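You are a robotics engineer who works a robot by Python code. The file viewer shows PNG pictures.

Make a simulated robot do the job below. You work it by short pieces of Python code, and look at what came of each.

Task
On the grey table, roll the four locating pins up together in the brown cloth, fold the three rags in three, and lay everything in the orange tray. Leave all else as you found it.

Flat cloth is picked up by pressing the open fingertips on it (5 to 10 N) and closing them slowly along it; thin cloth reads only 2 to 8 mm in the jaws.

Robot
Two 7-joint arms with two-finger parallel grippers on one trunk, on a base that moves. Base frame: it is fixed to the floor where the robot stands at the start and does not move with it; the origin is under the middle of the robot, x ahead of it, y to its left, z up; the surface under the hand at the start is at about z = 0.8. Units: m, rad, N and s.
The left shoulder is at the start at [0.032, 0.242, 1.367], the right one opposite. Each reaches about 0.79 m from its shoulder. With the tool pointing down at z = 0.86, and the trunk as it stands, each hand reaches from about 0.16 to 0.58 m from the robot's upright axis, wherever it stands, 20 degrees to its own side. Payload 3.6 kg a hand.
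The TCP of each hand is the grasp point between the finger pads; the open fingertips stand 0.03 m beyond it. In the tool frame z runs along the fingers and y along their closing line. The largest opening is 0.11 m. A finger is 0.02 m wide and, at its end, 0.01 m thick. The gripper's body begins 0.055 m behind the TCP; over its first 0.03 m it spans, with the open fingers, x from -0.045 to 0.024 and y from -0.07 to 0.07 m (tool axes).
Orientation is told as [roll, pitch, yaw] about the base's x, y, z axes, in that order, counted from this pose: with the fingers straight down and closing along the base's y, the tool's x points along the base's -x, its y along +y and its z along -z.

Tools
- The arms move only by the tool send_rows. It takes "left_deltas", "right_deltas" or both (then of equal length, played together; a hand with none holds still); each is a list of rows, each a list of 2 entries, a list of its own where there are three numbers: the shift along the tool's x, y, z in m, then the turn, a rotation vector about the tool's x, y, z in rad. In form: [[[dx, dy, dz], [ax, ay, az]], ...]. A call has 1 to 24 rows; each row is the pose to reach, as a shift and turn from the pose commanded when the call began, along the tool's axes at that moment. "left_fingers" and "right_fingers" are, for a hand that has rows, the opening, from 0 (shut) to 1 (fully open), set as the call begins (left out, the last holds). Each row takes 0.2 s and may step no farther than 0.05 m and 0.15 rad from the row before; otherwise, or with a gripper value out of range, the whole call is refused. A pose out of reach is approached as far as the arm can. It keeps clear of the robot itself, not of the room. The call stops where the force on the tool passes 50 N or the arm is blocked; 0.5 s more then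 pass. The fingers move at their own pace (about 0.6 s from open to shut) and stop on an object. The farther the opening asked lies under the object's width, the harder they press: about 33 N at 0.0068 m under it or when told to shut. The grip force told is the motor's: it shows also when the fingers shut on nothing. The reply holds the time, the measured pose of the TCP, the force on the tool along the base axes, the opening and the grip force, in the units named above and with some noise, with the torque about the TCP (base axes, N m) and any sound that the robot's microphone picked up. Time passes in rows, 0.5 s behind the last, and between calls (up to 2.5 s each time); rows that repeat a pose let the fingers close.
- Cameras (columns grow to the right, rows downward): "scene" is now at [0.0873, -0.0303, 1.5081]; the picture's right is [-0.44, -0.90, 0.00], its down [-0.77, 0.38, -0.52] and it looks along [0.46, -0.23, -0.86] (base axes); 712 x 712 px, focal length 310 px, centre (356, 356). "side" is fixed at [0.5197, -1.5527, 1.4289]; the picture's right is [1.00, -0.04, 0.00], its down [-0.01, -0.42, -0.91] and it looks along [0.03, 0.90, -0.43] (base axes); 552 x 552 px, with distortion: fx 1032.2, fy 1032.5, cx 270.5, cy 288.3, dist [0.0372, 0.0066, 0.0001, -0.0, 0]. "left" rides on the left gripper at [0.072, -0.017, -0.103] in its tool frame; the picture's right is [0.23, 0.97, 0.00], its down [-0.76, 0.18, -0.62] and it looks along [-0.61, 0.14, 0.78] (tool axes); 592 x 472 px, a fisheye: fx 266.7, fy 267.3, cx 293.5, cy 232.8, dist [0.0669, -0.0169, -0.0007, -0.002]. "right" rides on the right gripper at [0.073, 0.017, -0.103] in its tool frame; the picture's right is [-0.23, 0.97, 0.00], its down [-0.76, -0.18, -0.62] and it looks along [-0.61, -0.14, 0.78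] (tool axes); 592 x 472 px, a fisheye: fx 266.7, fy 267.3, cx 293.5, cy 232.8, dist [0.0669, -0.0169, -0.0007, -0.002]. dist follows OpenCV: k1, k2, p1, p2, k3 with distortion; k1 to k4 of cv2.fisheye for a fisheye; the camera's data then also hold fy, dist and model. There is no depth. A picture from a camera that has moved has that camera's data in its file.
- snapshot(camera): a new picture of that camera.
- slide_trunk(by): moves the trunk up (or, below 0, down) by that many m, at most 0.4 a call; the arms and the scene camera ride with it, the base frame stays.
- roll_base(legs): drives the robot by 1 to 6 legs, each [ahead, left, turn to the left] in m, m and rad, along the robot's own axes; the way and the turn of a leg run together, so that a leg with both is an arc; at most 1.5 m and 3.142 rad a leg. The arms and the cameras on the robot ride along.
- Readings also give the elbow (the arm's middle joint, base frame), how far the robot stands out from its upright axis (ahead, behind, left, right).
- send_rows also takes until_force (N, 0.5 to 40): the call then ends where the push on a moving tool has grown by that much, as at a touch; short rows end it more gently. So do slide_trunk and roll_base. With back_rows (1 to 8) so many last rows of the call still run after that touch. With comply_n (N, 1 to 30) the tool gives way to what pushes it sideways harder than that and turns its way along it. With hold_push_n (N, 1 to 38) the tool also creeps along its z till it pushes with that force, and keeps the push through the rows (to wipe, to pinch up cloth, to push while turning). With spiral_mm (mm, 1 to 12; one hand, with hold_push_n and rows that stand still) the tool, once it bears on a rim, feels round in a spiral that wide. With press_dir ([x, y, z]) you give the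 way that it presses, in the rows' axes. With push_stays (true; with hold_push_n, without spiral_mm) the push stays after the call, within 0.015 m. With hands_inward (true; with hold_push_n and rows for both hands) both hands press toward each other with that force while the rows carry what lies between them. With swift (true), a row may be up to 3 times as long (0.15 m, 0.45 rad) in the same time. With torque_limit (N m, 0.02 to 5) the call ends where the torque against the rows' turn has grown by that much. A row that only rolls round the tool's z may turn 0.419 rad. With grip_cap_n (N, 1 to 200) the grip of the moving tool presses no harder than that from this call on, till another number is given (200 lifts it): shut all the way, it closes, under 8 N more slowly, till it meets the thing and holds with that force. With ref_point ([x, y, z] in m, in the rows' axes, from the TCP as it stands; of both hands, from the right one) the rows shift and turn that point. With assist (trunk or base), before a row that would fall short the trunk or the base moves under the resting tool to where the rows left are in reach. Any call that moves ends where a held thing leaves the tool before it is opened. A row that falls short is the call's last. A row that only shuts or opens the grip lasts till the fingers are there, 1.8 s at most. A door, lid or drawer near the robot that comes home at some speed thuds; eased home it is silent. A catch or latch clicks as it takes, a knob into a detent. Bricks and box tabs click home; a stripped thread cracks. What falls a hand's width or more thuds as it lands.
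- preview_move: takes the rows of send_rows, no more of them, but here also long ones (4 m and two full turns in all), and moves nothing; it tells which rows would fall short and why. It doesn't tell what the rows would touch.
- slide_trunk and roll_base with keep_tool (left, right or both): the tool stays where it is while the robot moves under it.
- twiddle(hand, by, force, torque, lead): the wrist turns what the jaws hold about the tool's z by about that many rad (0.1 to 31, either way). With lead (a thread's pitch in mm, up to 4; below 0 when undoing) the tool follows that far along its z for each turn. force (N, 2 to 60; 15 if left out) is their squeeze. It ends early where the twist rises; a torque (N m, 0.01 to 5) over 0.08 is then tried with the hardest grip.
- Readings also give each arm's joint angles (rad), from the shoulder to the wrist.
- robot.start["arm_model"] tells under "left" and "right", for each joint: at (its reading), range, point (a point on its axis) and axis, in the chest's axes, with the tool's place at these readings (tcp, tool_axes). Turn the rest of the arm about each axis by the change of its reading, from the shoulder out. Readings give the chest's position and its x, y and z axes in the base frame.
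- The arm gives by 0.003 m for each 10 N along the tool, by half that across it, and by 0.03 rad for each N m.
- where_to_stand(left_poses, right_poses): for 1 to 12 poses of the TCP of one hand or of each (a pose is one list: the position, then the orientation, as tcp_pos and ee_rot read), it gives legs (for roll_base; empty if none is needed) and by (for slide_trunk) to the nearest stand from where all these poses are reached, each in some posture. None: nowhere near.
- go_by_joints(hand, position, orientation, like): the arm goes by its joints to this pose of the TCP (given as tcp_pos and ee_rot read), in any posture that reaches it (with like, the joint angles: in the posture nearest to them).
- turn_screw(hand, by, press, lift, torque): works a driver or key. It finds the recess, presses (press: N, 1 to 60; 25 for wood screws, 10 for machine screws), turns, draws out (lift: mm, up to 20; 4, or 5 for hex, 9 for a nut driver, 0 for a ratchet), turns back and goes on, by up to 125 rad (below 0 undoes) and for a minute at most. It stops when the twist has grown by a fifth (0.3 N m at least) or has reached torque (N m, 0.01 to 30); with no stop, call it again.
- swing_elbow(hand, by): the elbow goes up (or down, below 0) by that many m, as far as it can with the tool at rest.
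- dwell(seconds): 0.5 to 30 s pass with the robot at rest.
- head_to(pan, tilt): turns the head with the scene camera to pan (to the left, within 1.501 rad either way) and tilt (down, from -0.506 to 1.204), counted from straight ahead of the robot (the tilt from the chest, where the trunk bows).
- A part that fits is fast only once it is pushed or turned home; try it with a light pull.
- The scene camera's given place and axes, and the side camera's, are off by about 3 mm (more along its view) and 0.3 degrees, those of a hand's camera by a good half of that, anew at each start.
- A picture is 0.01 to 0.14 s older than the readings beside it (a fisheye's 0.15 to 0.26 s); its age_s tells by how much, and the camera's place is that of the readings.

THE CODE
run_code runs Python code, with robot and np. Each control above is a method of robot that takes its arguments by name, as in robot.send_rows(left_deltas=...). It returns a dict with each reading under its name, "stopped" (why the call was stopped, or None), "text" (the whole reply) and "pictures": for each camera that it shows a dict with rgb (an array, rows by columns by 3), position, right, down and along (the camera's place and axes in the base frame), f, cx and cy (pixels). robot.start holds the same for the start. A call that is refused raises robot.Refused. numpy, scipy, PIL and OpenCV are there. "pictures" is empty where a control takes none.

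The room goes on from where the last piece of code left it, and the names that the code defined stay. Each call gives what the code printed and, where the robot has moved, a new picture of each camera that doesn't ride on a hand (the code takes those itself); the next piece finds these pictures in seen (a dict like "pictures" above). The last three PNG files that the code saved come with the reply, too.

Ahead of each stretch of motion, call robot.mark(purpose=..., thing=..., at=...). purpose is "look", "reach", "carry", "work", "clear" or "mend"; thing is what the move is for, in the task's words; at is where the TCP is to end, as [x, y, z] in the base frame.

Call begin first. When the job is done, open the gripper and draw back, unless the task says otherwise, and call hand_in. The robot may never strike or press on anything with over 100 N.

Request:
begin()

```text
The code runs in /workdir/runs/start0.
clock: 0.0
left_tcp_pos: [0.3454, -0.0184, 1.056]
left_ee_rot: [0.003, 0.007, -0.002]
left_ft_force: [0.0, 0.0, 0.0]
left_moment: [0.0, 0.0, 0.0]
left_grip_width: 0.11
left_grasp_force: 0.1
left_joint angles: [1.086, 0.171, -1.408, 1.77, 1.826, -2.143, 2.26]
left_elbow: [0.3059, 0.266, 1.2161]
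right_tcp_pos: [0.3796, -0.3219, 0.9938]
right_ee_rot: [0.009, 0.001, -0.004]
right_ft_force: [0.0, 0.0, 0.0]
right_moment: [0.0, 0.0, 0.0]
right_grip_width: 0.11
right_grasp_force: 0.0
right_joint angles: [0.297, -0.154, 0.4, 1.883, 1.583, 2.861, 1.368]
right_elbow: [0.1391, -0.205, 1.0749]
trunk travel left (down, up): [-0.481, 0.282]
robot x, y, heading: [0.002, -0.0001, 0.002]
stands out: [0.43, 0.28, 0.32, 0.4]
chest position: [0.0125, -0.0001, 1.3675]
chest axes: [[0.9994, 0.0, -0.0346], [0.0, 1.0, 0.0001], [0.0346, -0.0001, 0.9994]]
head pan, tilt: [-0.461, 1.028]
at 0 s; pictures: scene, side
```

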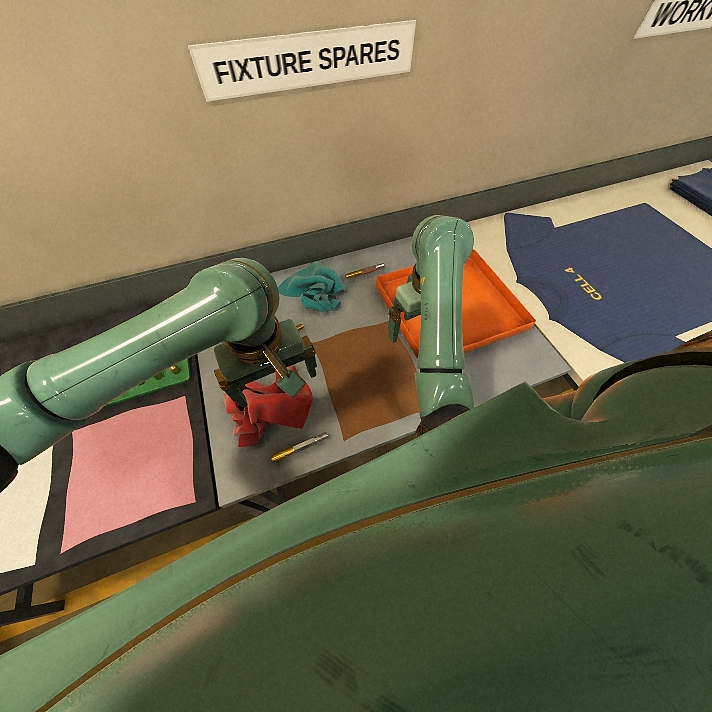

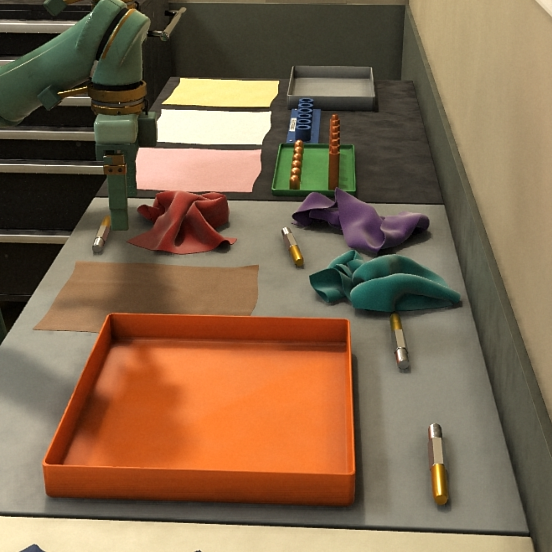

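```python
import cv2, json
from PIL import Image
print(robot.start.keys())
print(robot.start['text'] if 'text' in robot.start else '')
for k,v in robot.start['pictures'].items():
    print(k,{a:b for a,b in v.items() if a!='rgb'})
print(robot.start['arm_model'])
P={}
for c in ['scene','side','left','right']:
    r=robot.snapshot(camera=c)
    P[c]=r['pictures'][c]
    print(c,{a:b for a,b in P[c].items() if a!='rgb'})
def save(name,img,scale=1,crop=None):
    if isinstance(img,dict): img=img['rgb']
    img=np.asarray(img).astype(np.uint8)
    if crop is not None: img=img[crop[1]:crop[3],crop[0]:crop[2]]
    if scale!=1: img=cv2.resize(img,None,fx=scale,fy=scale,interpolation=cv2.INTER_CUBIC)
    Image.fromarray(img).save(name)
save('l.png',P['left'],2); save('r.png',P['right'],2); save('s.png',P['side'],2)
```

```text
dict_keys(['stopped', 'text', 'clock', 'left_tcp_pos', 'left_ee_rot', 'left_ft_force', 'left_moment', 'left_grip_width', 'left_grasp_force', 'left_joint angles', 'left_elbow', 'right_tcp_pos', 'right_ee_rot', 'right_ft_force', 'right_moment', 'right_grip_width', 'right_grasp_force', 'right_joint angles', 'right_elbow', 'trunk travel left (down, up)', 'robot x, y, heading', 'stands out', 'chest position', 'chest axes', 'head pan, tilt', 'pictures', 'arm_model'])
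clock: 0.0
left_tcp_pos: [0.3454, -0.0184, 1.056]
left_ee_rot: [0.003, 0.007, -0.002]
left_ft_force: [0.0, 0.0, 0.0]
left_moment: [0.0, 0.0, 0.0]
left_grip_width: 0.11
left_grasp_force: 0.1
left_joint angles: [1.086, 0.171, -1.408, 1.77, 1.826, -2.143, 2.26]
left_elbow: [0.3059, 0.266, 1.2161]
right_tcp_pos: [0.3796, -0.3219, 0.9938]
right_ee_rot: [0.009, 0.001, -0.004]
right_ft_force: [0.0, 0.0, 0.0]
right_moment: [0.0, 0.0, 0.0]
right_grip_width: 0.11
right_grasp_force: 0.0
right_joint angles: [0.297, -0.154, 0.4, 1.883, 1.583, 2.861, 1.368]
right_elbow: [0.1391, -0.205, 1.0749]
trunk travel left (down, up): [-0.481, 0.282]
robot x, y, heading: [0.002, -0.0001, 0.002]
stands out: [0.43, 0.28, 0.32, 0.4]
chest position: [0.0125, -0.0001, 1.3675]
chest axes: [[0.9994, 0.0, -0.0346], [0.0, 1.0, 0.0001], [0.0346, -0.0001, 0.9994]]
head pan, tilt: [-0.461, 1.028]
scene {'position': array([ 0.0873, -0.0303,  1.5081]), 'right': array([-4.444e-01, -8.958e-01,  1.000e-04]), 'down': array([-0.7671,  0.3805, -0.5165]), 'along': array([ 0.4627, -0.2296, -0.8563]), 'f': 310.4, 'cx': 356.0, 'cy': 356.0, 'age_s': 0.047}
right {'position': array([ 0.3079, -0.3056,  1.0978]), 'right': array([0.2316, 0.9728, 0.0085]), 'down': array([ 0.7612, -0.1867,  0.6212]), 'along': array([ 0.6058, -0.1374, -0.7837]), 'f': 266.7, 'cx': 293.5, 'cy': 232.8, 'fy': 267.3, 'dist': array([ 0.0669, -0.0169, -0.0007, -0.002 ]), 'model': 'fisheye', 'age_s': 0.251}
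left {'position': array([ 0.2745, -0.0353,  1.1605]), 'right': array([-0.2245,  0.9745,  0.0053]), 'down': array([0.7657, 0.173 , 0.6195]), 'along': array([ 0.6028,  0.1432, -0.785 ]), 'f': 266.7, 'cx': 293.5, 'cy': 232.8, 'fy': 267.3, 'dist': array([ 0.0669, -0.0169, -0.0007, -0.002 ]), 'model': 'fisheye', 'age_s': 0.174}
side {'position': array([ 0.5197, -1.5527,  1.4289]), 'right': array([ 0.9994, -0.035 ,  0.    ]), 'down': array([-0.0149, -0.4248, -0.9051]), 'along': array([ 0.0317,  0.9046, -0.4251]), 'f': 1032.2, 'cx': 270.5, 'cy': 288.3, 'fy': 1032.5, 'dist': array([ 0.0372,  0.0066,  0.0001, -0.    ,  0.    ]), 'model': 'radial', 'age_s': 0.103}
{'left': {'at': [1.08559, 0.17017, -1.40918, 1.77011, 1.82527, -2.14292, 2.2602], 'range': [[-1.15192, 2.96706], [-0.40143, 2.56563], [-2.56563, 2.56563], [0.03491, 2.51327], [-2.86234, 2.86234], [-2.86234, 2.86234], [-3.00197, 3.00197]], 'point': [[0.0195, 0.1738, 0.0002], [0.0195, 0.2418, 0.0002], [0.1011, 0.2577, -0.0428], [0.298, 0.2663, -0.1412], [0.3285, 0.1745, -0.1398], [0.3374, -0.0187, -0.1096], [0.339, -0.0186, -0.1645]], 'axis': [[0.0, -1.0, 0.0001], [0.4661, 0.0001, 0.8847], [-0.8719, -0.1693, 0.4594], [-0.4359, -0.1587, -0.8859], [-0.0459, 0.987, -0.1542], [-0.6811, 0.5505, 0.4827], [-0.0284, -0.003, 0.9996]], 'slides': [False, False, False, False, False, False, False], 'tcp': [0.3428, -0.0182, -0.2995], 'tool_axes': [[-0.9996, 0.0019, -0.0284], [0.0018, 1.0, 0.003], [0.0284, 0.003, -0.9996]]}, 'right': {'at': [0.29688, -0.15341, 0.39968, 1.88304, 1.58336, 2.8599, 1.36851], 'range': [[-1.15192, 2.96706], [-0.40143, 2.56563], [-2.56563, 2.56563], [0.03491, 2.51327], [-2.86234, 2.86234], [-2.86234, 2.86234], [-3.00197, 3.00197]], 'point': [[0.0195, -0.1736, 0.0003], [0.0195, -0.2416, 0.0003], [0.0466, -0.2273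, -0.0882], [0.136, -0.2051, -0.2883], [0.2227, -0.2424, -0.2672], [0.3726, -0.3232, -0.1706], [0.3745, -0.3228, -0.2256]], 'axis': [[0.0, -1.0, 0.0001], [-0.9561, 0.0, -0.293], [0.2895, 0.1528, -0.9449], [-0.3308, -0.9104, -0.2486], [0.7658, -0.4129, 0.4931], [0.8641, -0.173, -0.4726], [0.0338, 0.0078, -0.9994]], 'slides': [False, False, False, False, False, False, False], 'tcp': [0.3791, -0.3218, -0.3605], 'tool_axes': [[-0.9994, 0.0036, -0.0338], [0.0033, 1.0, 0.0079], [0.0338, 0.0078, -0.9994]]}}
scene {'position': array([ 0.0873, -0.0303,  1.5081]), 'right': array([-4.444e-01, -8.958e-01,  1.000e-04]), 'down': array([-0.7671,  0.3805, -0.5165]), 'along': array([ 0.4627, -0.2296, -0.8563]), 'f': 310.4, 'cx': 356.0, 'cy': 356.0, 'age_s': 0.047}
side {'position': array([ 0.5197, -1.5527,  1.4289]), 'right': array([ 0.9994, -0.035 ,  0.    ]), 'down': array([-0.0149, -0.4248, -0.9051]), 'along': array([ 0.0317,  0.9046, -0.4251]), 'f': 1032.2, 'cx': 270.5, 'cy': 288.3, 'fy': 1032.5, 'dist': array([ 0.0372,  0.0066,  0.0001, -0.    ,  0.    ]), 'model': 'radial', 'age_s': 0.103}
left {'position': array([ 0.2745, -0.0353,  1.1605]), 'right': array([-0.2245,  0.9745,  0.0053]), 'down': array([0.7657, 0.173 , 0.6195]), 'along': array([ 0.6028,  0.1432, -0.785 ]), 'f': 266.7, 'cx': 293.5, 'cy': 232.8, 'fy': 267.3, 'dist': array([ 0.0669, -0.0169, -0.0007, -0.002 ]), 'model': 'fisheye', 'age_s': 0.174}
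right {'position': array([ 0.3079, -0.3056,  1.0978]), 'right': array([0.2316, 0.9728, 0.0085]), 'down': array([ 0.7612, -0.1867,  0.6212]), 'along': array([ 0.6058, -0.1374, -0.7837]), 'f': 266.7, 'cx': 293.5, 'cy': 232.8, 'fy': 267.3, 'dist': array([ 0.0669, -0.0169, -0.0007, -0.002 ]), 'model': 'fisheye', 'age_s': 0.251}
at 0 s; pictures: l.png, r.png, s.png
```

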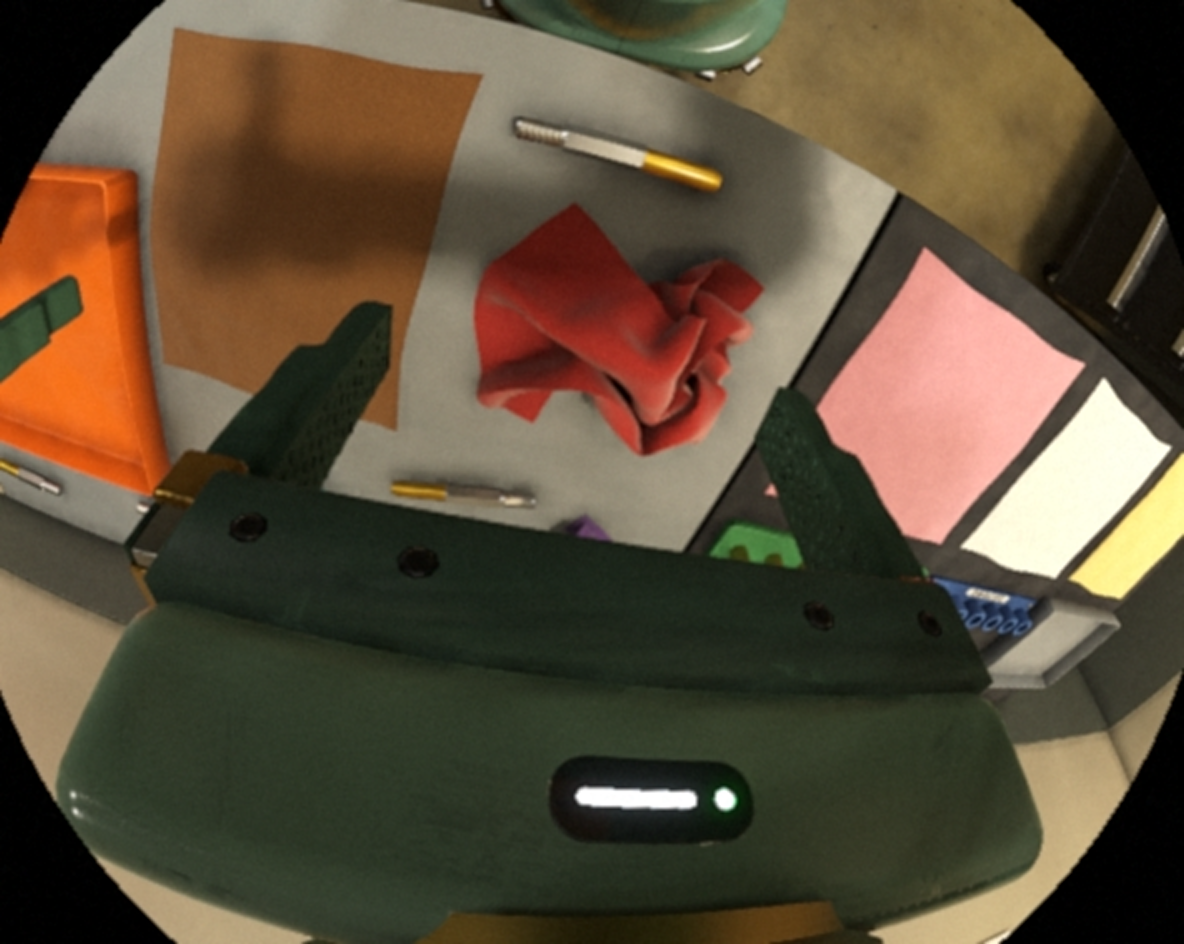

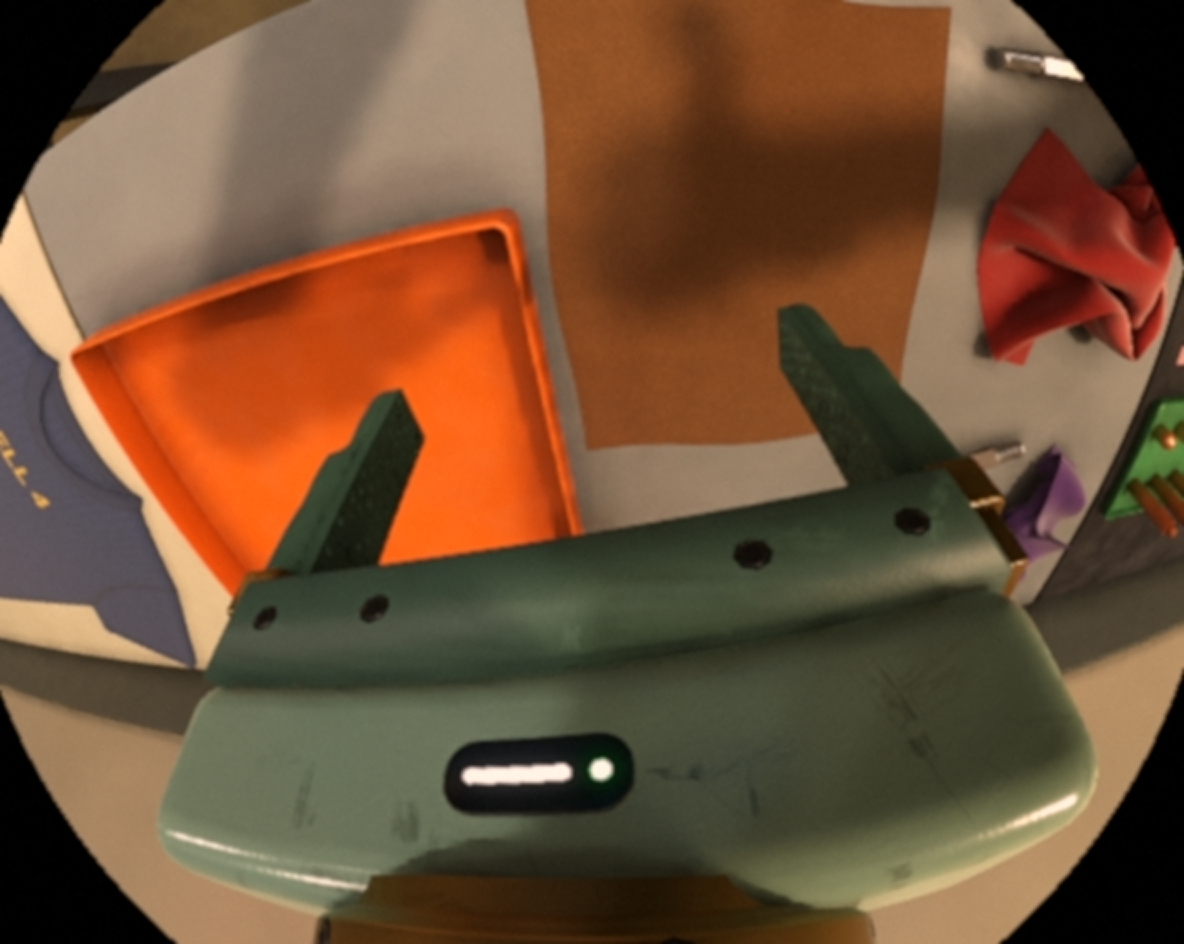

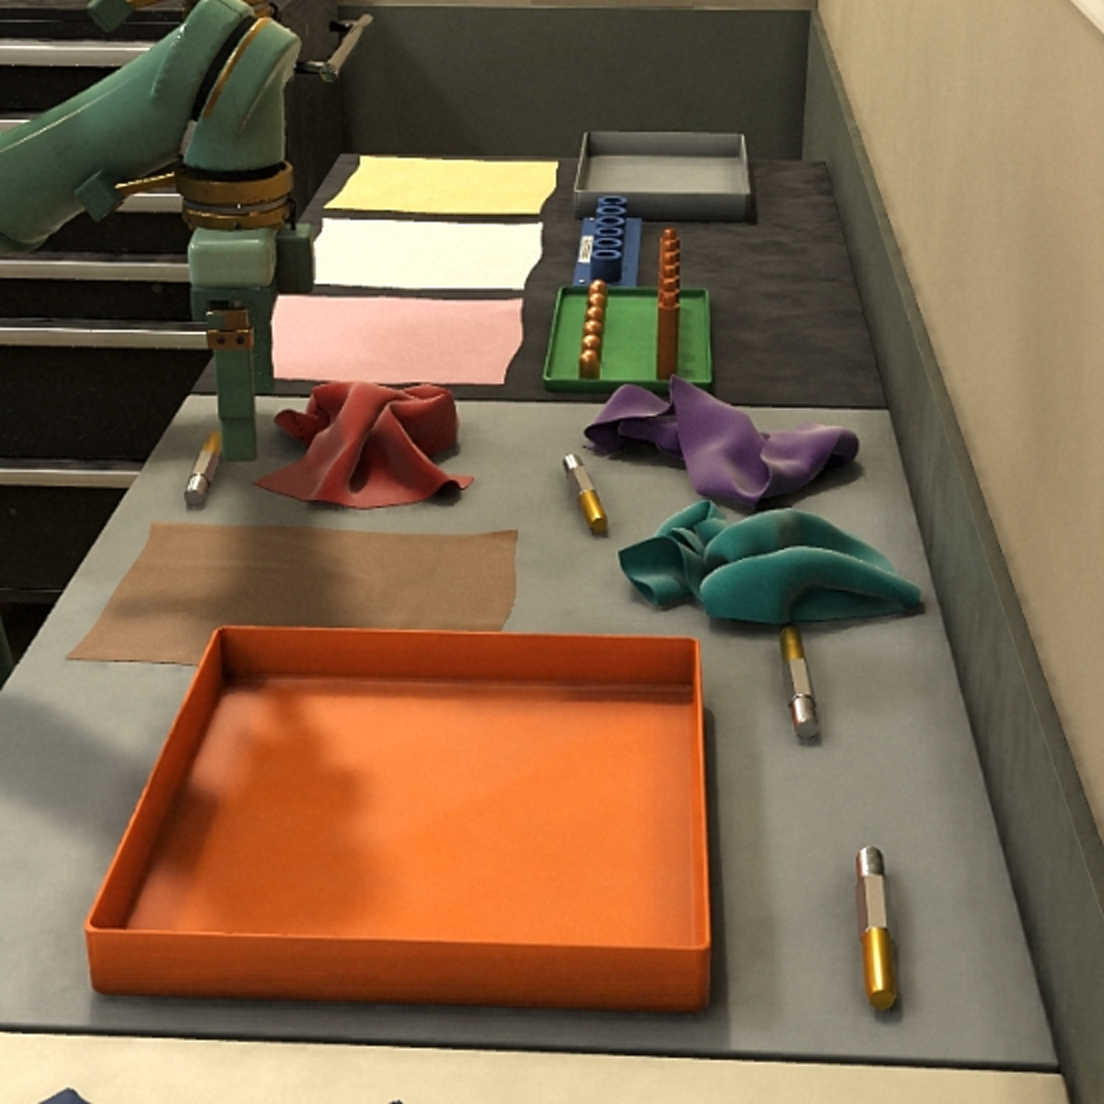

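```python
from scipy.spatial.transform import Rotation as Rot
def cam_R(c): return np.array([c['right'],c['down'],c['along']],float)
def ortho_R(c):
    R=cam_R(c); U,S,Vt=np.linalg.svd(R); return U@Vt
def project(c,pts):
    pts=np.atleast_2d(np.asarray(pts,float))
    X=(pts-np.asarray(c['position']))@ortho_R(c).T
    fx=c['f']; fy=c.get('fy',fx); m=c.get('model',None)
    if m=='fisheye':
        r=np.hypot(X[:,0],X[:,1]); th=np.arctan2(r,X[:,2]); k=c['dist']
        thd=th*(1+k[0]*th**2+k[1]*th**4+k[2]*th**6+k[3]*th**8)
        s=thd/np.maximum(r,1e-9)
        u=fx*X[:,0]*s+c['cx']; v=fy*X[:,1]*s+c['cy']
        bad=th>1.35
    else:
        x=X[:,0]/X[:,2]; y=X[:,1]/X[:,2]
        if m=='radial':
            k1,k2,p1,p2,k3=c['dist']; r2=x*x+y*y
            g=1+k1*r2+k2*r2**2+k3*r2**3
            x,y=x*g+2*p1*x*y+p2*(r2+2*x*x), y*g+p1*(r2+2*y*y)+2*p2*x*y
        u=fx*x+c['cx']; v=fy*y+c['cy']; bad=X[:,2]<=0.01
    u=np.where(bad,-1e4,u); v=np.where(bad,-1e4,v)
    return np.stack([u,v],1)
def ray(c,uv):
    u,v=uv; fx=c['f']; fy=c.get('fy',fx); m=c.get('model',None)
    x=(u-c['cx'])/fx; y=(v-c['cy'])/fy
    if m=='fisheye':
        thd=np.hypot(x,y); th=thd; k=c['dist']
        for _ in range(20):
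            f=th*(1+k[0]*th**2+k[1]*th**4+k[2]*th**6+k[3]*th**8)-thd
            df=1+3*k[0]*th**2+5*k[1]*th**4+7*k[2]*th**6+9*k[3]*th**8
            th-=f/df
        d=np.array([np.sin(th)*x/max(thd,1e-9),np.sin(th)*y/max(thd,1e-9),np.cos(th)])
    else:
        if m=='radial':
            k1,k2,p1,p2,k3=c['dist']; x0,y0=x,y
            for _ in range(20):
                r2=x*x+y*y; g=1+k1*r2+k2*r2**2+k3*r2**3
                x=(x0-2*p1*x*y-p2*(r2+2*x*x))/g; y=(y0-p1*(r2+2*y*y)-2*p2*x*y)/g
        d=np.array([x,y,1.0]); d/=np.linalg.norm(d)
    return np.asarray(c['position'],float), ortho_R(c).T@d
def onplane(c,uv,z):
    o,d=ray(c,uv); return o+d*(z-o[2])/d[2]
def tri(*obs):
    A=np.zeros((3,3)); b=np.zeros(3); rs=[]
    for c,uv in obs:
        o,d=ray(c,uv); M=np.eye(3)-np.outer(d,d); A+=M; b+=M@o; rs.append((o,M))
    p=np.linalg.solve(A,b)
    return p,[round(float(np.linalg.norm(M@(p-o))),4) for o,M in rs]
def topview(c,xr=(0.15,0.85),yr=(-0.75,0.25),z=0.8,res=0.001,grid=0.05):
    # image: up = +x, left = +y
    xs=np.arange(xr[1],xr[0],-res); ys=np.arange(yr[1],yr[0],-res)
    Y,X=np.meshgrid(ys,xs)
    uv=project(c,np.stack([X.ravel(),Y.ravel(),np.full(X.size,z)],1))
    im=cv2.remap(np.ascontiguousarray(c['rgb']).astype(np.uint8),uv[:,0].reshape(X.shape).astype(np.float32),uv[:,1].reshape(X.shape).astype(np.float32),cv2.INTER_CUBIC)
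    if grid:
        ov=im.copy()
        for gx in np.arange(np.ceil(xr[0]/grid)*grid,xr[1],grid):
            r=int(round((xr[1]-gx)/res)); cv2.line(ov,(0,r),(im.shape[1],r),(255,255,255),1)
        for gy in np.arange(np.ceil(yr[0]/grid)*grid,yr[1],grid):
            cc=int(round((yr[1]-gy)/res)); cv2.line(ov,(cc,0),(cc,im.shape[0]),(255,255,255),1)
        im=cv2.addWeighted(ov,0.25,im,0.75,0)
        for gx in np.arange(np.ceil(xr[0]/grid)*grid,xr[1],grid):
            r=int(round((xr[1]-gx)/res)); cv2.putText(im,'%.2f'%gx,(2,r-2),cv2.FONT_HERSHEY_SIMPLEX,0.4,(255,255,0),1)
        for gy in np.arange(np.ceil(yr[0]/grid)*grid,yr[1],grid):
            cc=int(round((yr[1]-gy)/res)); cv2.putText(im,'%.2f'%gy,(cc+2,12),cv2.FONT_HERSHEY_SIMPLEX,0.4,(255,255,0),1)
    return im
# brown cloth corners
print(tri((P['left'],(174/2,29/2)),(P['side'],(67/2,659/2)),(P['scene'],(418,411))))
print(tri((P['left'],(482/2,74/2)),(P['side'],(152/2,523/2)),(P['scene'],(344,441)),(P['right'],(950/2,8/2))))
print(tri((P['left'],(398/2,430/2)),(P['side'],(518/2,530/2))))
print(tri((P['left'],(165/2,362/2)),(P['right'],(587/2,449/2))))
print('tray',tri((P['right'],(512/2,212/2)),(P['side'],(218/2,627/2)),(P['left'],(135/2,173/2))))
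print('tray',tri((P['right'],(73/2,353/2)),(P['side'],(88/2,930/2)),(P['scene'],(535,321))))
save('a.png',topview(P['scene'])); save('b.png',topview(P['side'])); save('c.png',topview(P['left']))
```

```text
(array([ 0.25254612, -0.30661111,  0.79863223]), [0.0195, 0.0122, 0.0243])
(array([ 0.27503318, -0.09652443,  0.79903836]), [0.0054, 0.0042, 0.0043, 0.0042])
(array([ 0.55096626, -0.13363301,  0.80007707]), [0.0014, 0.0014])
(array([ 0.5143695 , -0.3524557 ,  0.81067384]), [0.0014, 0.0014])
tray (array([ 0.35079635, -0.34775921,  0.82707822]), [0.0048, 0.003, 0.0057])
tray (array([ 0.32837116, -0.69052355,  0.83412853]), [0.0054, 0.0032, 0.0067])
at 0 s; pictures: a.png, b.png, c.png
```

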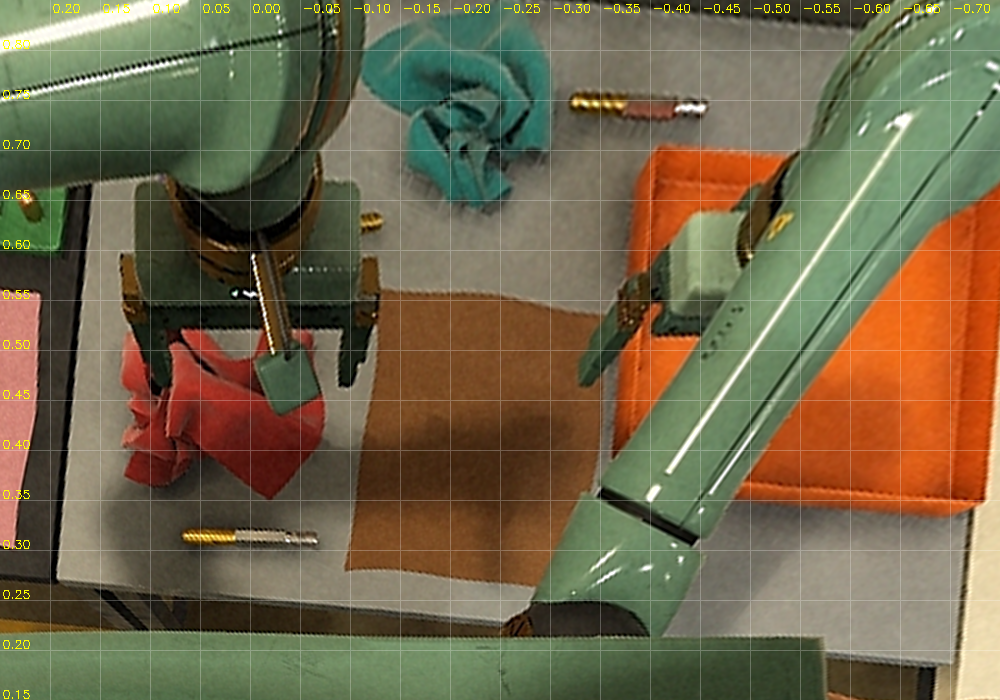

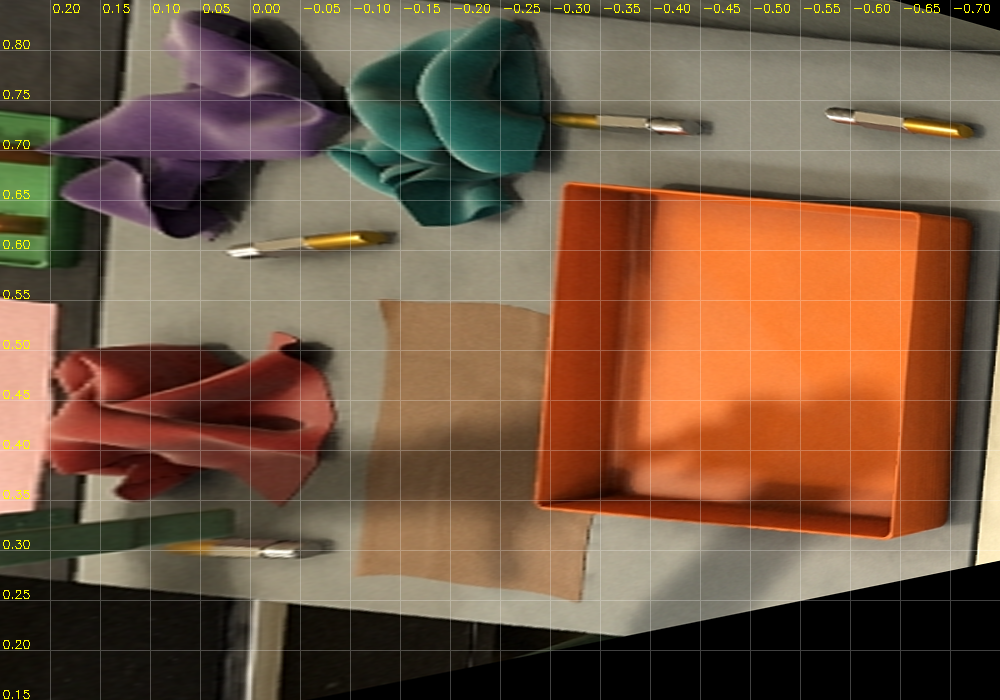

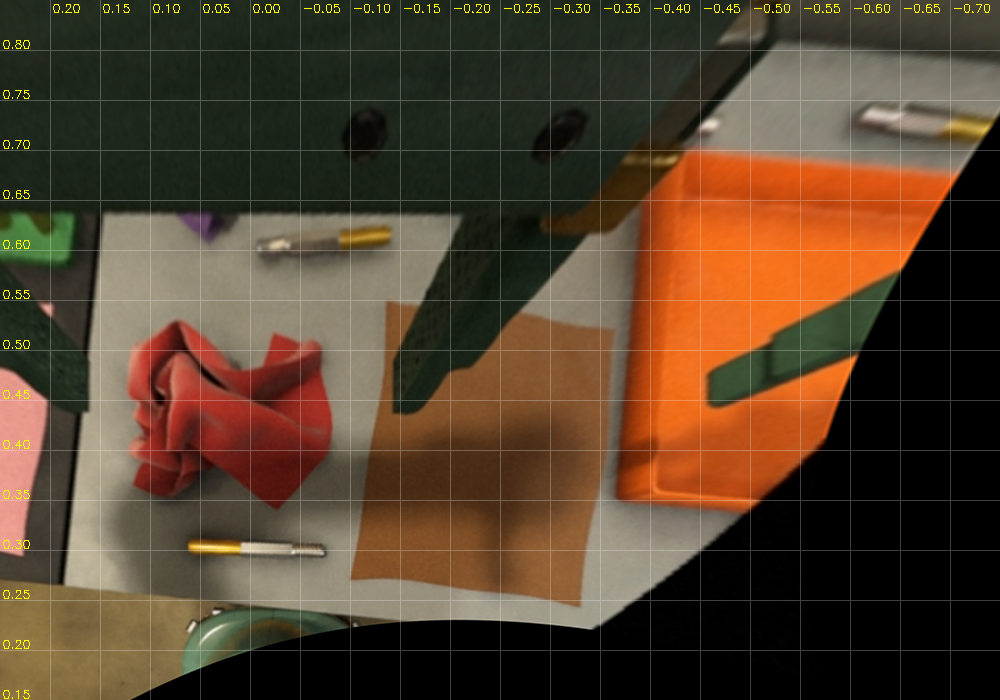

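```python
import time
a=cv2.resize(P['side']['rgb'][415:515,410:470],None,fx=8,fy=8,interpolation=cv2.INTER_CUBIC)
b=cv2.resize(P['side']['rgb'][290:390,370:430],None,fx=8,fy=8,interpolation=cv2.INTER_CUBIC)
save('a.png',np.hstack([a,b]))
save('b.png',P['left'],8,(245,45,375,110))
save('c.png',P['scene'],3,(190,220,600,540))
pins={'P1':(0.302,-0.005),'P2':(0.608,-0.07),'P3':(0.73,-0.39),'P4':(0.722,-0.66)}
for yaw in (1.57,-1.57):
  for n,p in pins.items():
    for h in ('left','right'):
        try:
            r=robot.where_to_stand(**{h+'_poses':[[p[0],p[1],0.833,0,0,yaw],[p[0],p[1],0.90,0,0,yaw]]})
            print(yaw,n,h,r['text'])
        except Exception as e: print(n,h,e)
```

```text
1.57 P1 left legs: []
by: -0.1
1.57 P1 right legs: [[0.0, 0.15, 0.0]]
by: 0.0
1.57 P2 left legs: [[0.075, -0.075, 0.0], [0.0, 0.0, -0.262]]
by: -0.2
1.57 P2 right legs: [[0.0, 0.0, 0.262]]
by: -0.3
1.57 P3 left legs: [[0.075, -0.225, 0.0], [0.0, 0.0, -1.047]]
by: -0.2
1.57 P3 right legs: [[0.15, -0.15, 0.0], [0.0, 0.0, 0.262]]
by: -0.2
1.57 P4 left legs: [[0.075, -0.375, 0.0], [0.0, 0.0, -1.571]]
by: -0.2
1.57 P4 right legs: [[0.075, -0.375, 0.0], [0.0, 0.0, 0.524]]
by: -0.2
-1.57 P1 left legs: []
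by: -0.1
-1.57 P1 right legs: [[0.0, 0.15, 0.0]]
by: 0.0
-1.57 P2 left legs: [[0.075, -0.075, 0.0], [0.0, 0.0, -0.262]]
by: -0.2
-1.57 P2 right legs: [[0.0, 0.0, 0.262]]
by: -0.3
-1.57 P3 left legs: [[0.075, -0.225, 0.0], [0.0, 0.0, -1.047]]
by: -0.2
-1.57 P3 right legs: [[0.15, -0.15, 0.0], [0.0, 0.0, 0.262]]
by: -0.2
-1.57 P4 left legs: [[0.075, -0.375, 0.0], [0.0, 0.0, -1.571]]
by: -0.2
-1.57 P4 right legs: [[0.075, -0.375, 0.0], [0.0, 0.0, 0.524]]
by: -0.2
at 0 s; pictures: scene, side, a.png, b.png, c.png
```

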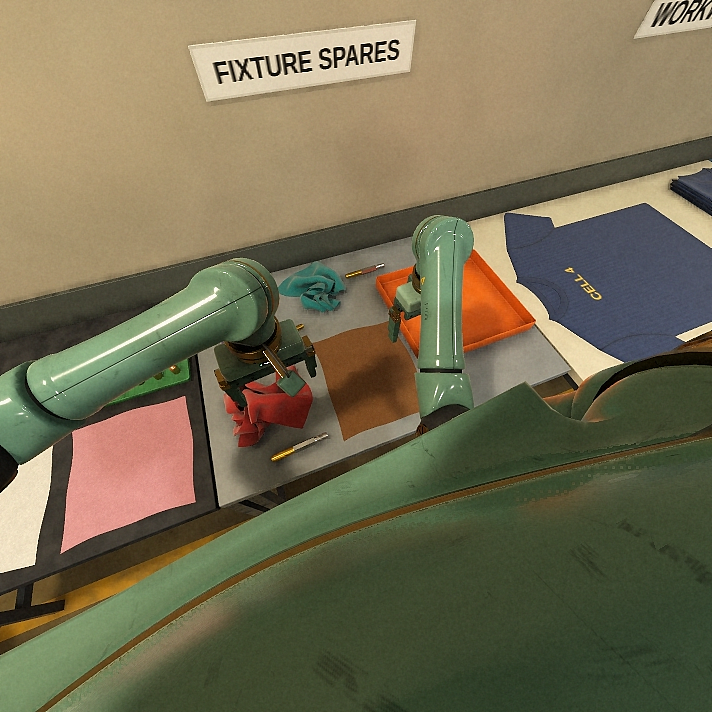

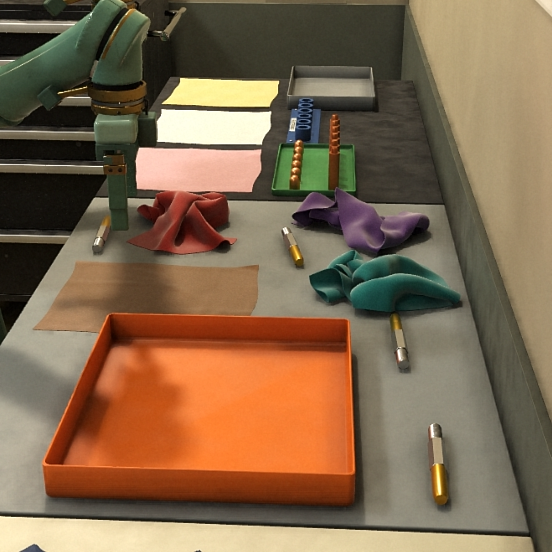

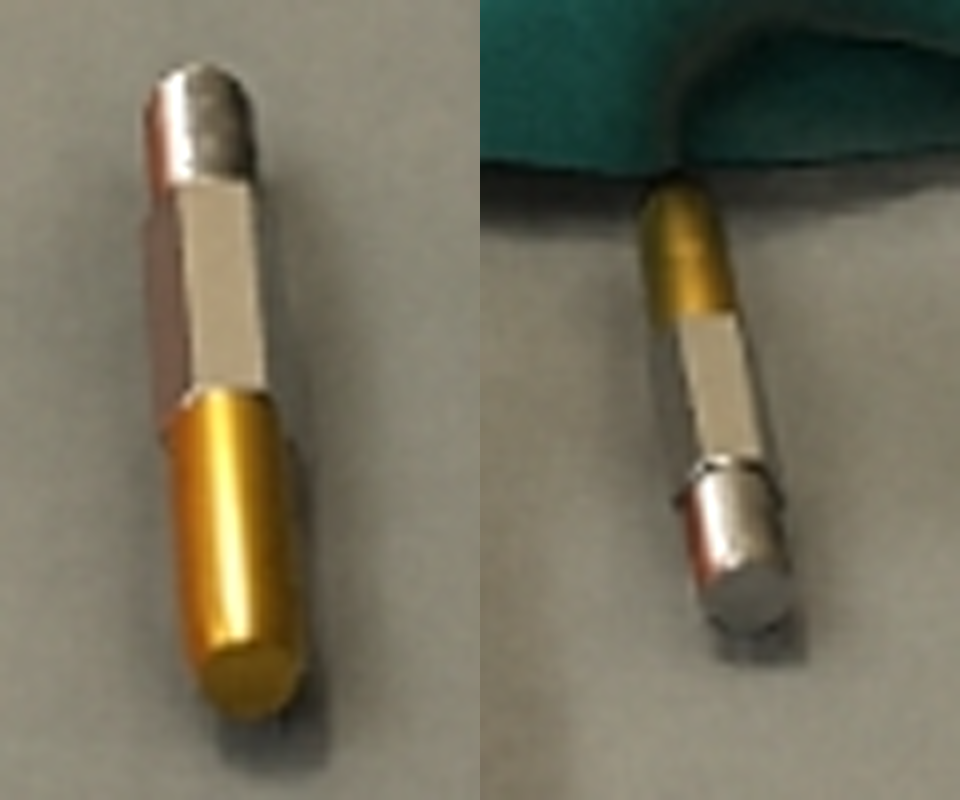

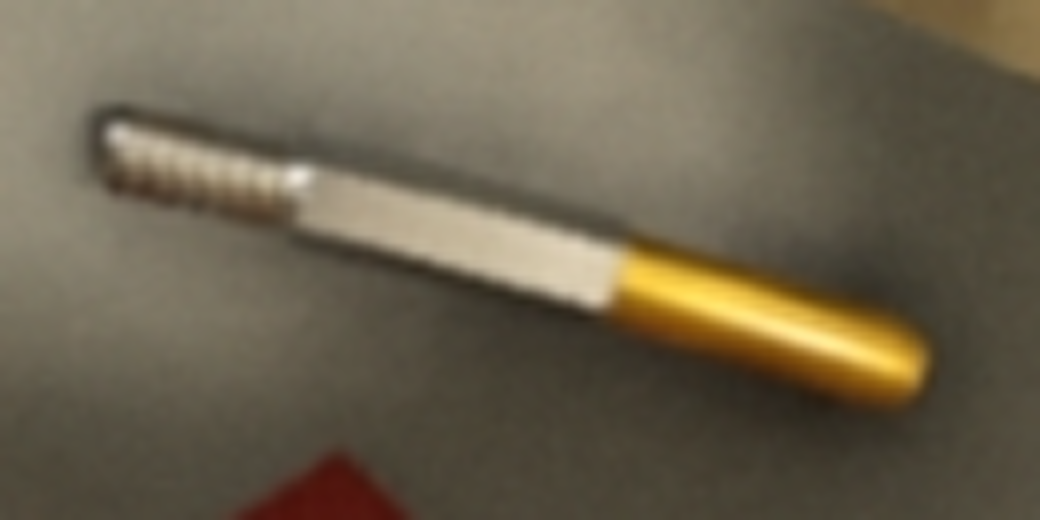

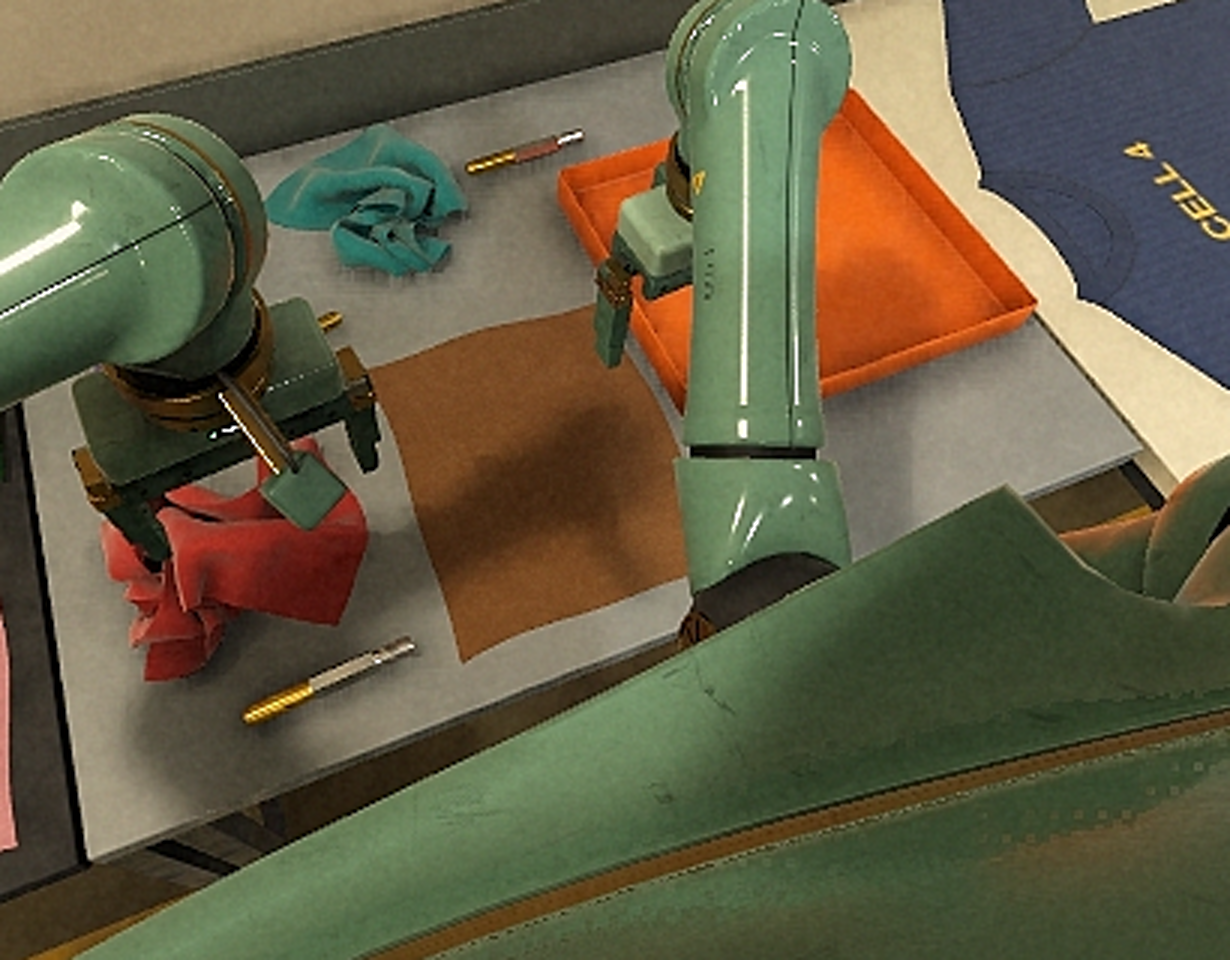

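```python
for uv in [(650/2,68/2),(560/2,38/2),(760/2,50/2),(707/2,75/2),(752/2,65/2),(490/2,5/2)]:
    print(uv,[np.round(onplane(P['left'],uv,z),3) for z in (0.05,0.3)])
print('table front', onplane(P['left'],(897/2,192/2),0.8),onplane(P['left'],(450/2,8/2),0.8),onplane(P['right'],(45/2,155/2),0.8),onplane(P['right'],(400/2,5/2),0.8))
print('table back', onplane(P['side'],(888/2,407/2),0.8),onplane(P['side'],(1057/2,1065/2),0.8))
print('leg', onplane(P['scene'],(65,604),0.03), onplane(P['scene'],(0,616),0.03),onplane(P['scene'],(268,495),0.1),onplane(P['scene'],(578,388),0.1))
# pins
z=0.807
print('P1',onplane(P['left'],(514/2,127/2),z),onplane(P['left'],(722/2,181/2),z), onplane(P['side'],(194/2,498/2),z))
print('P2',onplane(P['left'],(391/2,489/2),z),onplane(P['left'],(536/2,501/2),z), onplane(P['side'],(599/2,527/2),z),onplane(P['side'],(571/2,460/2),z))
print('P3',onplane(P['side'],(370+(752-480)/8,290+600/8),z),onplane(P['side'],(370+(672-480)/8,290+200/8),z), onplane(P['scene'],(190+467/3,220+168/3),z),onplane(P['scene'],(190+583/3,220+135/3),z))
print('P4',onplane(P['side'],(410+248/8,415+682/8),z),onplane(P['side'],(410+198/8,415+105/8),z))
AM=robot.start['arm_model']
def fk(h,q):
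    m=AM[h]; R=np.eye(3); t=np.zeros(3); pts=[]; axs=[]
    for i in range(7):
        a=np.array(m['axis'][i]); a=a/np.linalg.norm(a); p=np.array(m['point'][i])
        pts.append(R@p+t); axs.append(R@a)
        Ri=Rot.from_rotvec(a*(q[i]-m['at'][i])).as_matrix()
        t=R@(p-Ri@p)+t; R=R@Ri
    return R@np.array(m['tcp'])+t, R@np.array(m['tool_axes']).T, np.array(pts), np.array(axs)
R0=np.diag([-1.,1,-1])
def rpy2R(e): return Rot.from_euler('xyz',e).as_matrix()@R0
def R2rpy(R): return Rot.from_matrix(R@R0.T).as_euler('xyz')
s=robot.start
Cp=np.array(s['chest position']); Ca=np.array(s['chest axes']).T
for h in ('left','right'):
    p,R,pts,axs=fk(h,s[h+'_joint angles'])
    print(h,Ca@p+Cp,R2rpy(Ca@R), Ca@pts[3]+Cp, Ca@pts[5]+Cp)
    print([round(float(np.degrees(np.arccos(abs(axs[i]@axs[i+1])))),1) for i in range(6)])
```

```text
(325.0, 34.0) [array([0.186, 0.071, 0.05 ]), array([0.206, 0.047, 0.3  ])]
(280.0, 19.0) [array([ 0.169, -0.104,  0.05 ]), array([ 0.193, -0.089,  0.3  ])]
(380.0, 25.0) [array([0.086, 0.262, 0.05 ]), array([0.129, 0.195, 0.3  ])]
(353.5, 37.5) [array([0.168, 0.178, 0.05 ]), array([0.192, 0.13 , 0.3  ])]
(376.0, 32.5) [array([0.12 , 0.255, 0.05 ]), array([0.155, 0.19 , 0.3  ])]
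(245.0, 2.5) [array([ 0.128, -0.244,  0.05 ]), array([ 0.161, -0.197,  0.3  ])]
table front [0.26640805 0.18739199 0.8       ] [ 0.23201844 -0.12677406  0.8       ] [ 0.18853339 -0.65367116  0.8       ] [ 0.23283665 -0.38054378  0.8       ]
table back [0.87942418 0.12074771 0.8       ] [ 0.79252699 -0.76844029  0.8       ]
leg [0.39760304 1.03455095 0.03      ] [0.46549827 1.25001754 0.03      ] [0.40468964 0.22184784 0.1       ] [ 0.18909479 -1.31703032  0.1       ]
P1 [ 0.29997475 -0.07318593  0.807     ] [0.30195078 0.06138631 0.807     ] [ 0.30393198 -0.0776291   0.807     ]
P2 [ 0.61140632 -0.13815224  0.807     ] [ 0.59517363 -0.0062573   0.807     ] [ 0.61240156 -0.14374949  0.807     ] [ 0.59794219 -0.00941941  0.807     ]
P3 [ 0.72149286 -0.45545393  0.807     ] [ 0.72882615 -0.31935432  0.807     ] [ 0.74187288 -0.31906146  0.807     ] [ 0.73085582 -0.45097706  0.807     ]
P4 [ 0.71662659 -0.72555943  0.807     ] [ 0.73376358 -0.59667437  0.807     ]
left [ 0.34515442 -0.01803448  1.05664895] [ 0.00252957  0.0062897  -0.00085519] [0.3054958  0.26647884 1.21625278] [ 0.34634467 -0.01845111  1.24662195]
[90.0, 90.0, 90.0, 90.0, 60.0, 60.0]
right [ 0.37892079 -0.3215465   0.99403039] [ 0.00920539  0.00073824 -0.0039361 ] [ 0.13846955 -0.20499673  1.0746783 ] [ 0.3789794  -0.32321557  1.18403919]
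[90.0, 90.0, 90.0, 90.0, 60.0, 60.0]
at 0 s; pictures: none, as the robot has not moved
```

```python
def ik(h,p,R,q0,iters=60,null=None):
    q=np.array(q0,float); lo,hi=np.array(AM[h]['range']).T
    for it in range(iters):
        pp,RR,pts,axs=fk(h,q)
        e=np.r_[p-pp,0.25*Rot.from_matrix(R@RR.T).as_rotvec()]
        if np.linalg.norm(e)<3e-4: return q,0.0
        J=np.vstack([np.cross(axs,pp-pts).T,0.25*axs.T])
        w=np.ones(7)
        for _ in range(3):
            Jw=J*w
            dq=w*(Jw.T@np.linalg.solve(Jw@Jw.T+1e-4*np.eye(6),e))
            blk=((q>=hi-1e-6)&(dq>0))|((q<=lo+1e-6)&(dq<0))
            if not blk.any(): break
            w[blk]=0
        dq*=min(1,0.3/max(abs(dq).max(),1e-9))
        q=np.clip(q+dq,lo,hi)
    return q,float(np.linalg.norm(e))
def chest_for(bx,by,bh,dz):
    Rz=Rot.from_euler('z',bh).as_matrix()
    return Rz@np.array([0.0105,0,1.3675+dz])+np.array([bx,by,0]), Rz@Ca
def ikw(h,p,R,q0,st):
    cp,ca=st
    q,e=ik(h,ca.T@(np.array(p)-cp),ca.T@R,q0)
    pts=fk(h,q)[2]
    return q,e,ca@pts[3]+cp
def Rz(a): return Rot.from_euler('z',a).as_matrix()
def Rax(ax,a): ax=np.array(ax,float); return Rot.from_rotvec(ax/np.linalg.norm(ax)*a).as_matrix()
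def down(yaw): return Rz(yaw)@R0
def lean(R,dirn,a):
    # lean the wrist toward the horizontal direction dirn by a
    d=np.array([dirn[0],dirn[1],0.]); return Rax(np.cross([0,0,1.],d),a)@R
np.set_printoptions(precision=3,suppress=True,linewidth=160)
yawc=-0.12; U=np.array([np.cos(yawc),np.sin(yawc),0]); V=np.array([-np.sin(yawc),np.cos(yawc),0])
Cc=np.array([0.397,-0.231,0.8])
qL=s['left_joint angles']; qR=s['right_joint angles']
for bx,dz in [(0.0,-0.1),(0.0,-0.18),(0.06,-0.1),(0.06,-0.18)]:
    st=chest_for(bx,-0.19,-0.1,dz); print('stand',bx,dz)
    for u in (-0.05,0.04):
        for h,sg,q0 in (('left',1,qL),('right',-1,qR)):
            out=[]
            q=np.array(q0); 
            for yw in np.linspace(0,1,5):
                q,e,el=ikw(h,Cc+u*U+sg*0.055*V+[0,0,0.035],down(yawc-sg*1.57*yw),q,st)
            qq=q
            for seq in ((0,20,40,55),(-20,-40,-55)):
                q=qq
                for t in seq:
                    R=lean(down(yawc-sg*1.57),U,np.radians(t))
                    q,e,el=ikw(h,Cc+u*U+sg*0.055*V+[0,0,0.02]-0.02*R[:,2],R,q,st); out.append((t,round(e,3)))
            print('  ',u,h,out,el)
```

```text
stand 0.0 -0.1
   -0.05 left [(0, 0.0), (20, 0.0), (40, 0.0), (55, 0.024), (-20, 0.0), (-40, 0.0), (-55, 0.0)] [0.225 0.126 1.017]
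   -0.05 right [(0, 0.0), (20, 0.0), (40, 0.0), (55, 0.018), (-20, 0.0), (-40, 0.0), (-55, 0.0)] [-0.079 -0.404  0.967]
   0.04 left [(0, 0.0), (20, 0.0), (40, 0.051), (55, 0.125), (-20, 0.0), (-40, 0.0), (-55, 0.0)] [0.242 0.114 1.025]
   0.04 right [(0, 0.0), (20, 0.0), (40, 0.049), (55, 0.118), (-20, 0.0), (-40, 0.0), (-55, 0.0)] [-0.008 -0.379  0.959]
stand 0.0 -0.18
   -0.05 left [(0, 0.0), (20, 0.0), (40, 0.0), (55, 0.003), (-20, 0.0), (-40, 0.0), (-55, 0.0)] [0.244 0.133 0.953]
   -0.05 right [(0, 0.007), (20, 0.063), (40, 0.058), (55, 0.019), (-20, 0.0), (-40, 0.0), (-55, 0.0)] [-0.062 -0.422  0.881]
   0.04 left [(0, 0.0), (20, 0.0), (40, 0.012), (55, 0.095), (-20, 0.0), (-40, 0.0), (-55, 0.0)] [0.254 0.128 0.96 ]
   0.04 right [(0, 0.0), (20, 0.0), (40, 0.005), (55, 0.061), (-20, 0.0), (-40, 0.0), (-55, 0.0)] [ 0.009 -0.401  0.875]
stand 0.06 -0.1
   -0.05 left [(0, 0.0), (20, 0.0), (40, 0.0), (55, 0.0), (-20, 0.0), (-40, 0.0), (-55, 0.0)] [0.282 0.113 1.011]
   -0.05 right [(0, 0.0), (20, 0.0), (40, 0.0), (55, 0.016), (-20, 0.0), (-40, 0.0), (-55, 0.0)] [-0.067 -0.419  0.984]
   0.04 left [(0, 0.0), (20, 0.0), (40, 0.0), (55, 0.064), (-20, 0.0), (-40, 0.0), (-55, 0.0)] [0.292 0.117 1.019]
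   0.04 right [(0, 0.0), (20, 0.0), (40, 0.0), (55, 0.052), (-20, 0.0), (-40, 0.0), (-55, 0.0)] [-0.002 -0.393  0.964]
stand 0.06 -0.18
   -0.05 left [(0, 0.0), (20, 0.0), (40, 0.0), (55, 0.0), (-20, 0.0), (-40, 0.0), (-55, 0.0)] [0.306 0.112 0.948]
   -0.05 right [(0, 0.01), (20, 0.072), (40, 0.099), (55, 0.062), (-20, 0.0), (-40, 0.0), (-55, 0.0)] [-0.016 -0.475  0.887]
   0.04 left [(0, 0.0), (20, 0.0), (40, 0.0), (55, 0.01), (-20, 0.0), (-40, 0.0), (-55, 0.0)] [0.309 0.126 0.954]
   0.04 right [(0, 0.003), (20, 0.053), (40, 0.039), (55, 0.0), (-20, 0.0), (-40, 0.0), (-55, 0.0)] [ 0.006 -0.397  0.882]
at 0 s; pictures: none, as the robot has not moved
```

```python
for x in (0.7,0.75,0.8,0.85,0.9,1.0):
    r=robot.where_to_stand(left_poses=[[x,0.0,0.9,0,0,0]],right_poses=[[x-0.04,-0.45,0.9,0,0,0]])
    print(x,r['text'].replace('\n',' '))
r=robot.where_to_stand(left_poses=[[0.604,-0.074,0.833,0,0,-1.45],[0.44,-0.235,0.84,0,0,-1.69]],right_poses=[[0.725,-0.66,0.833,0,0,1.44],[0.73,-0.385,0.833,0,0,1.5],[0.44,-0.235,0.84,0,0,1.45]]);print(r['text'])
```

```text
0.7 legs: [[0.15, -0.15, 0.0]] by: -0.2
0.75 legs: [[0.15, -0.225, 0.0]] by: -0.2
0.8 legs: None by: None
0.85 legs: None by: None
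0.9 legs: None by: None
1.0 legs: None by: None
legs: None
by: None
at 0 s; pictures: scene, side
```

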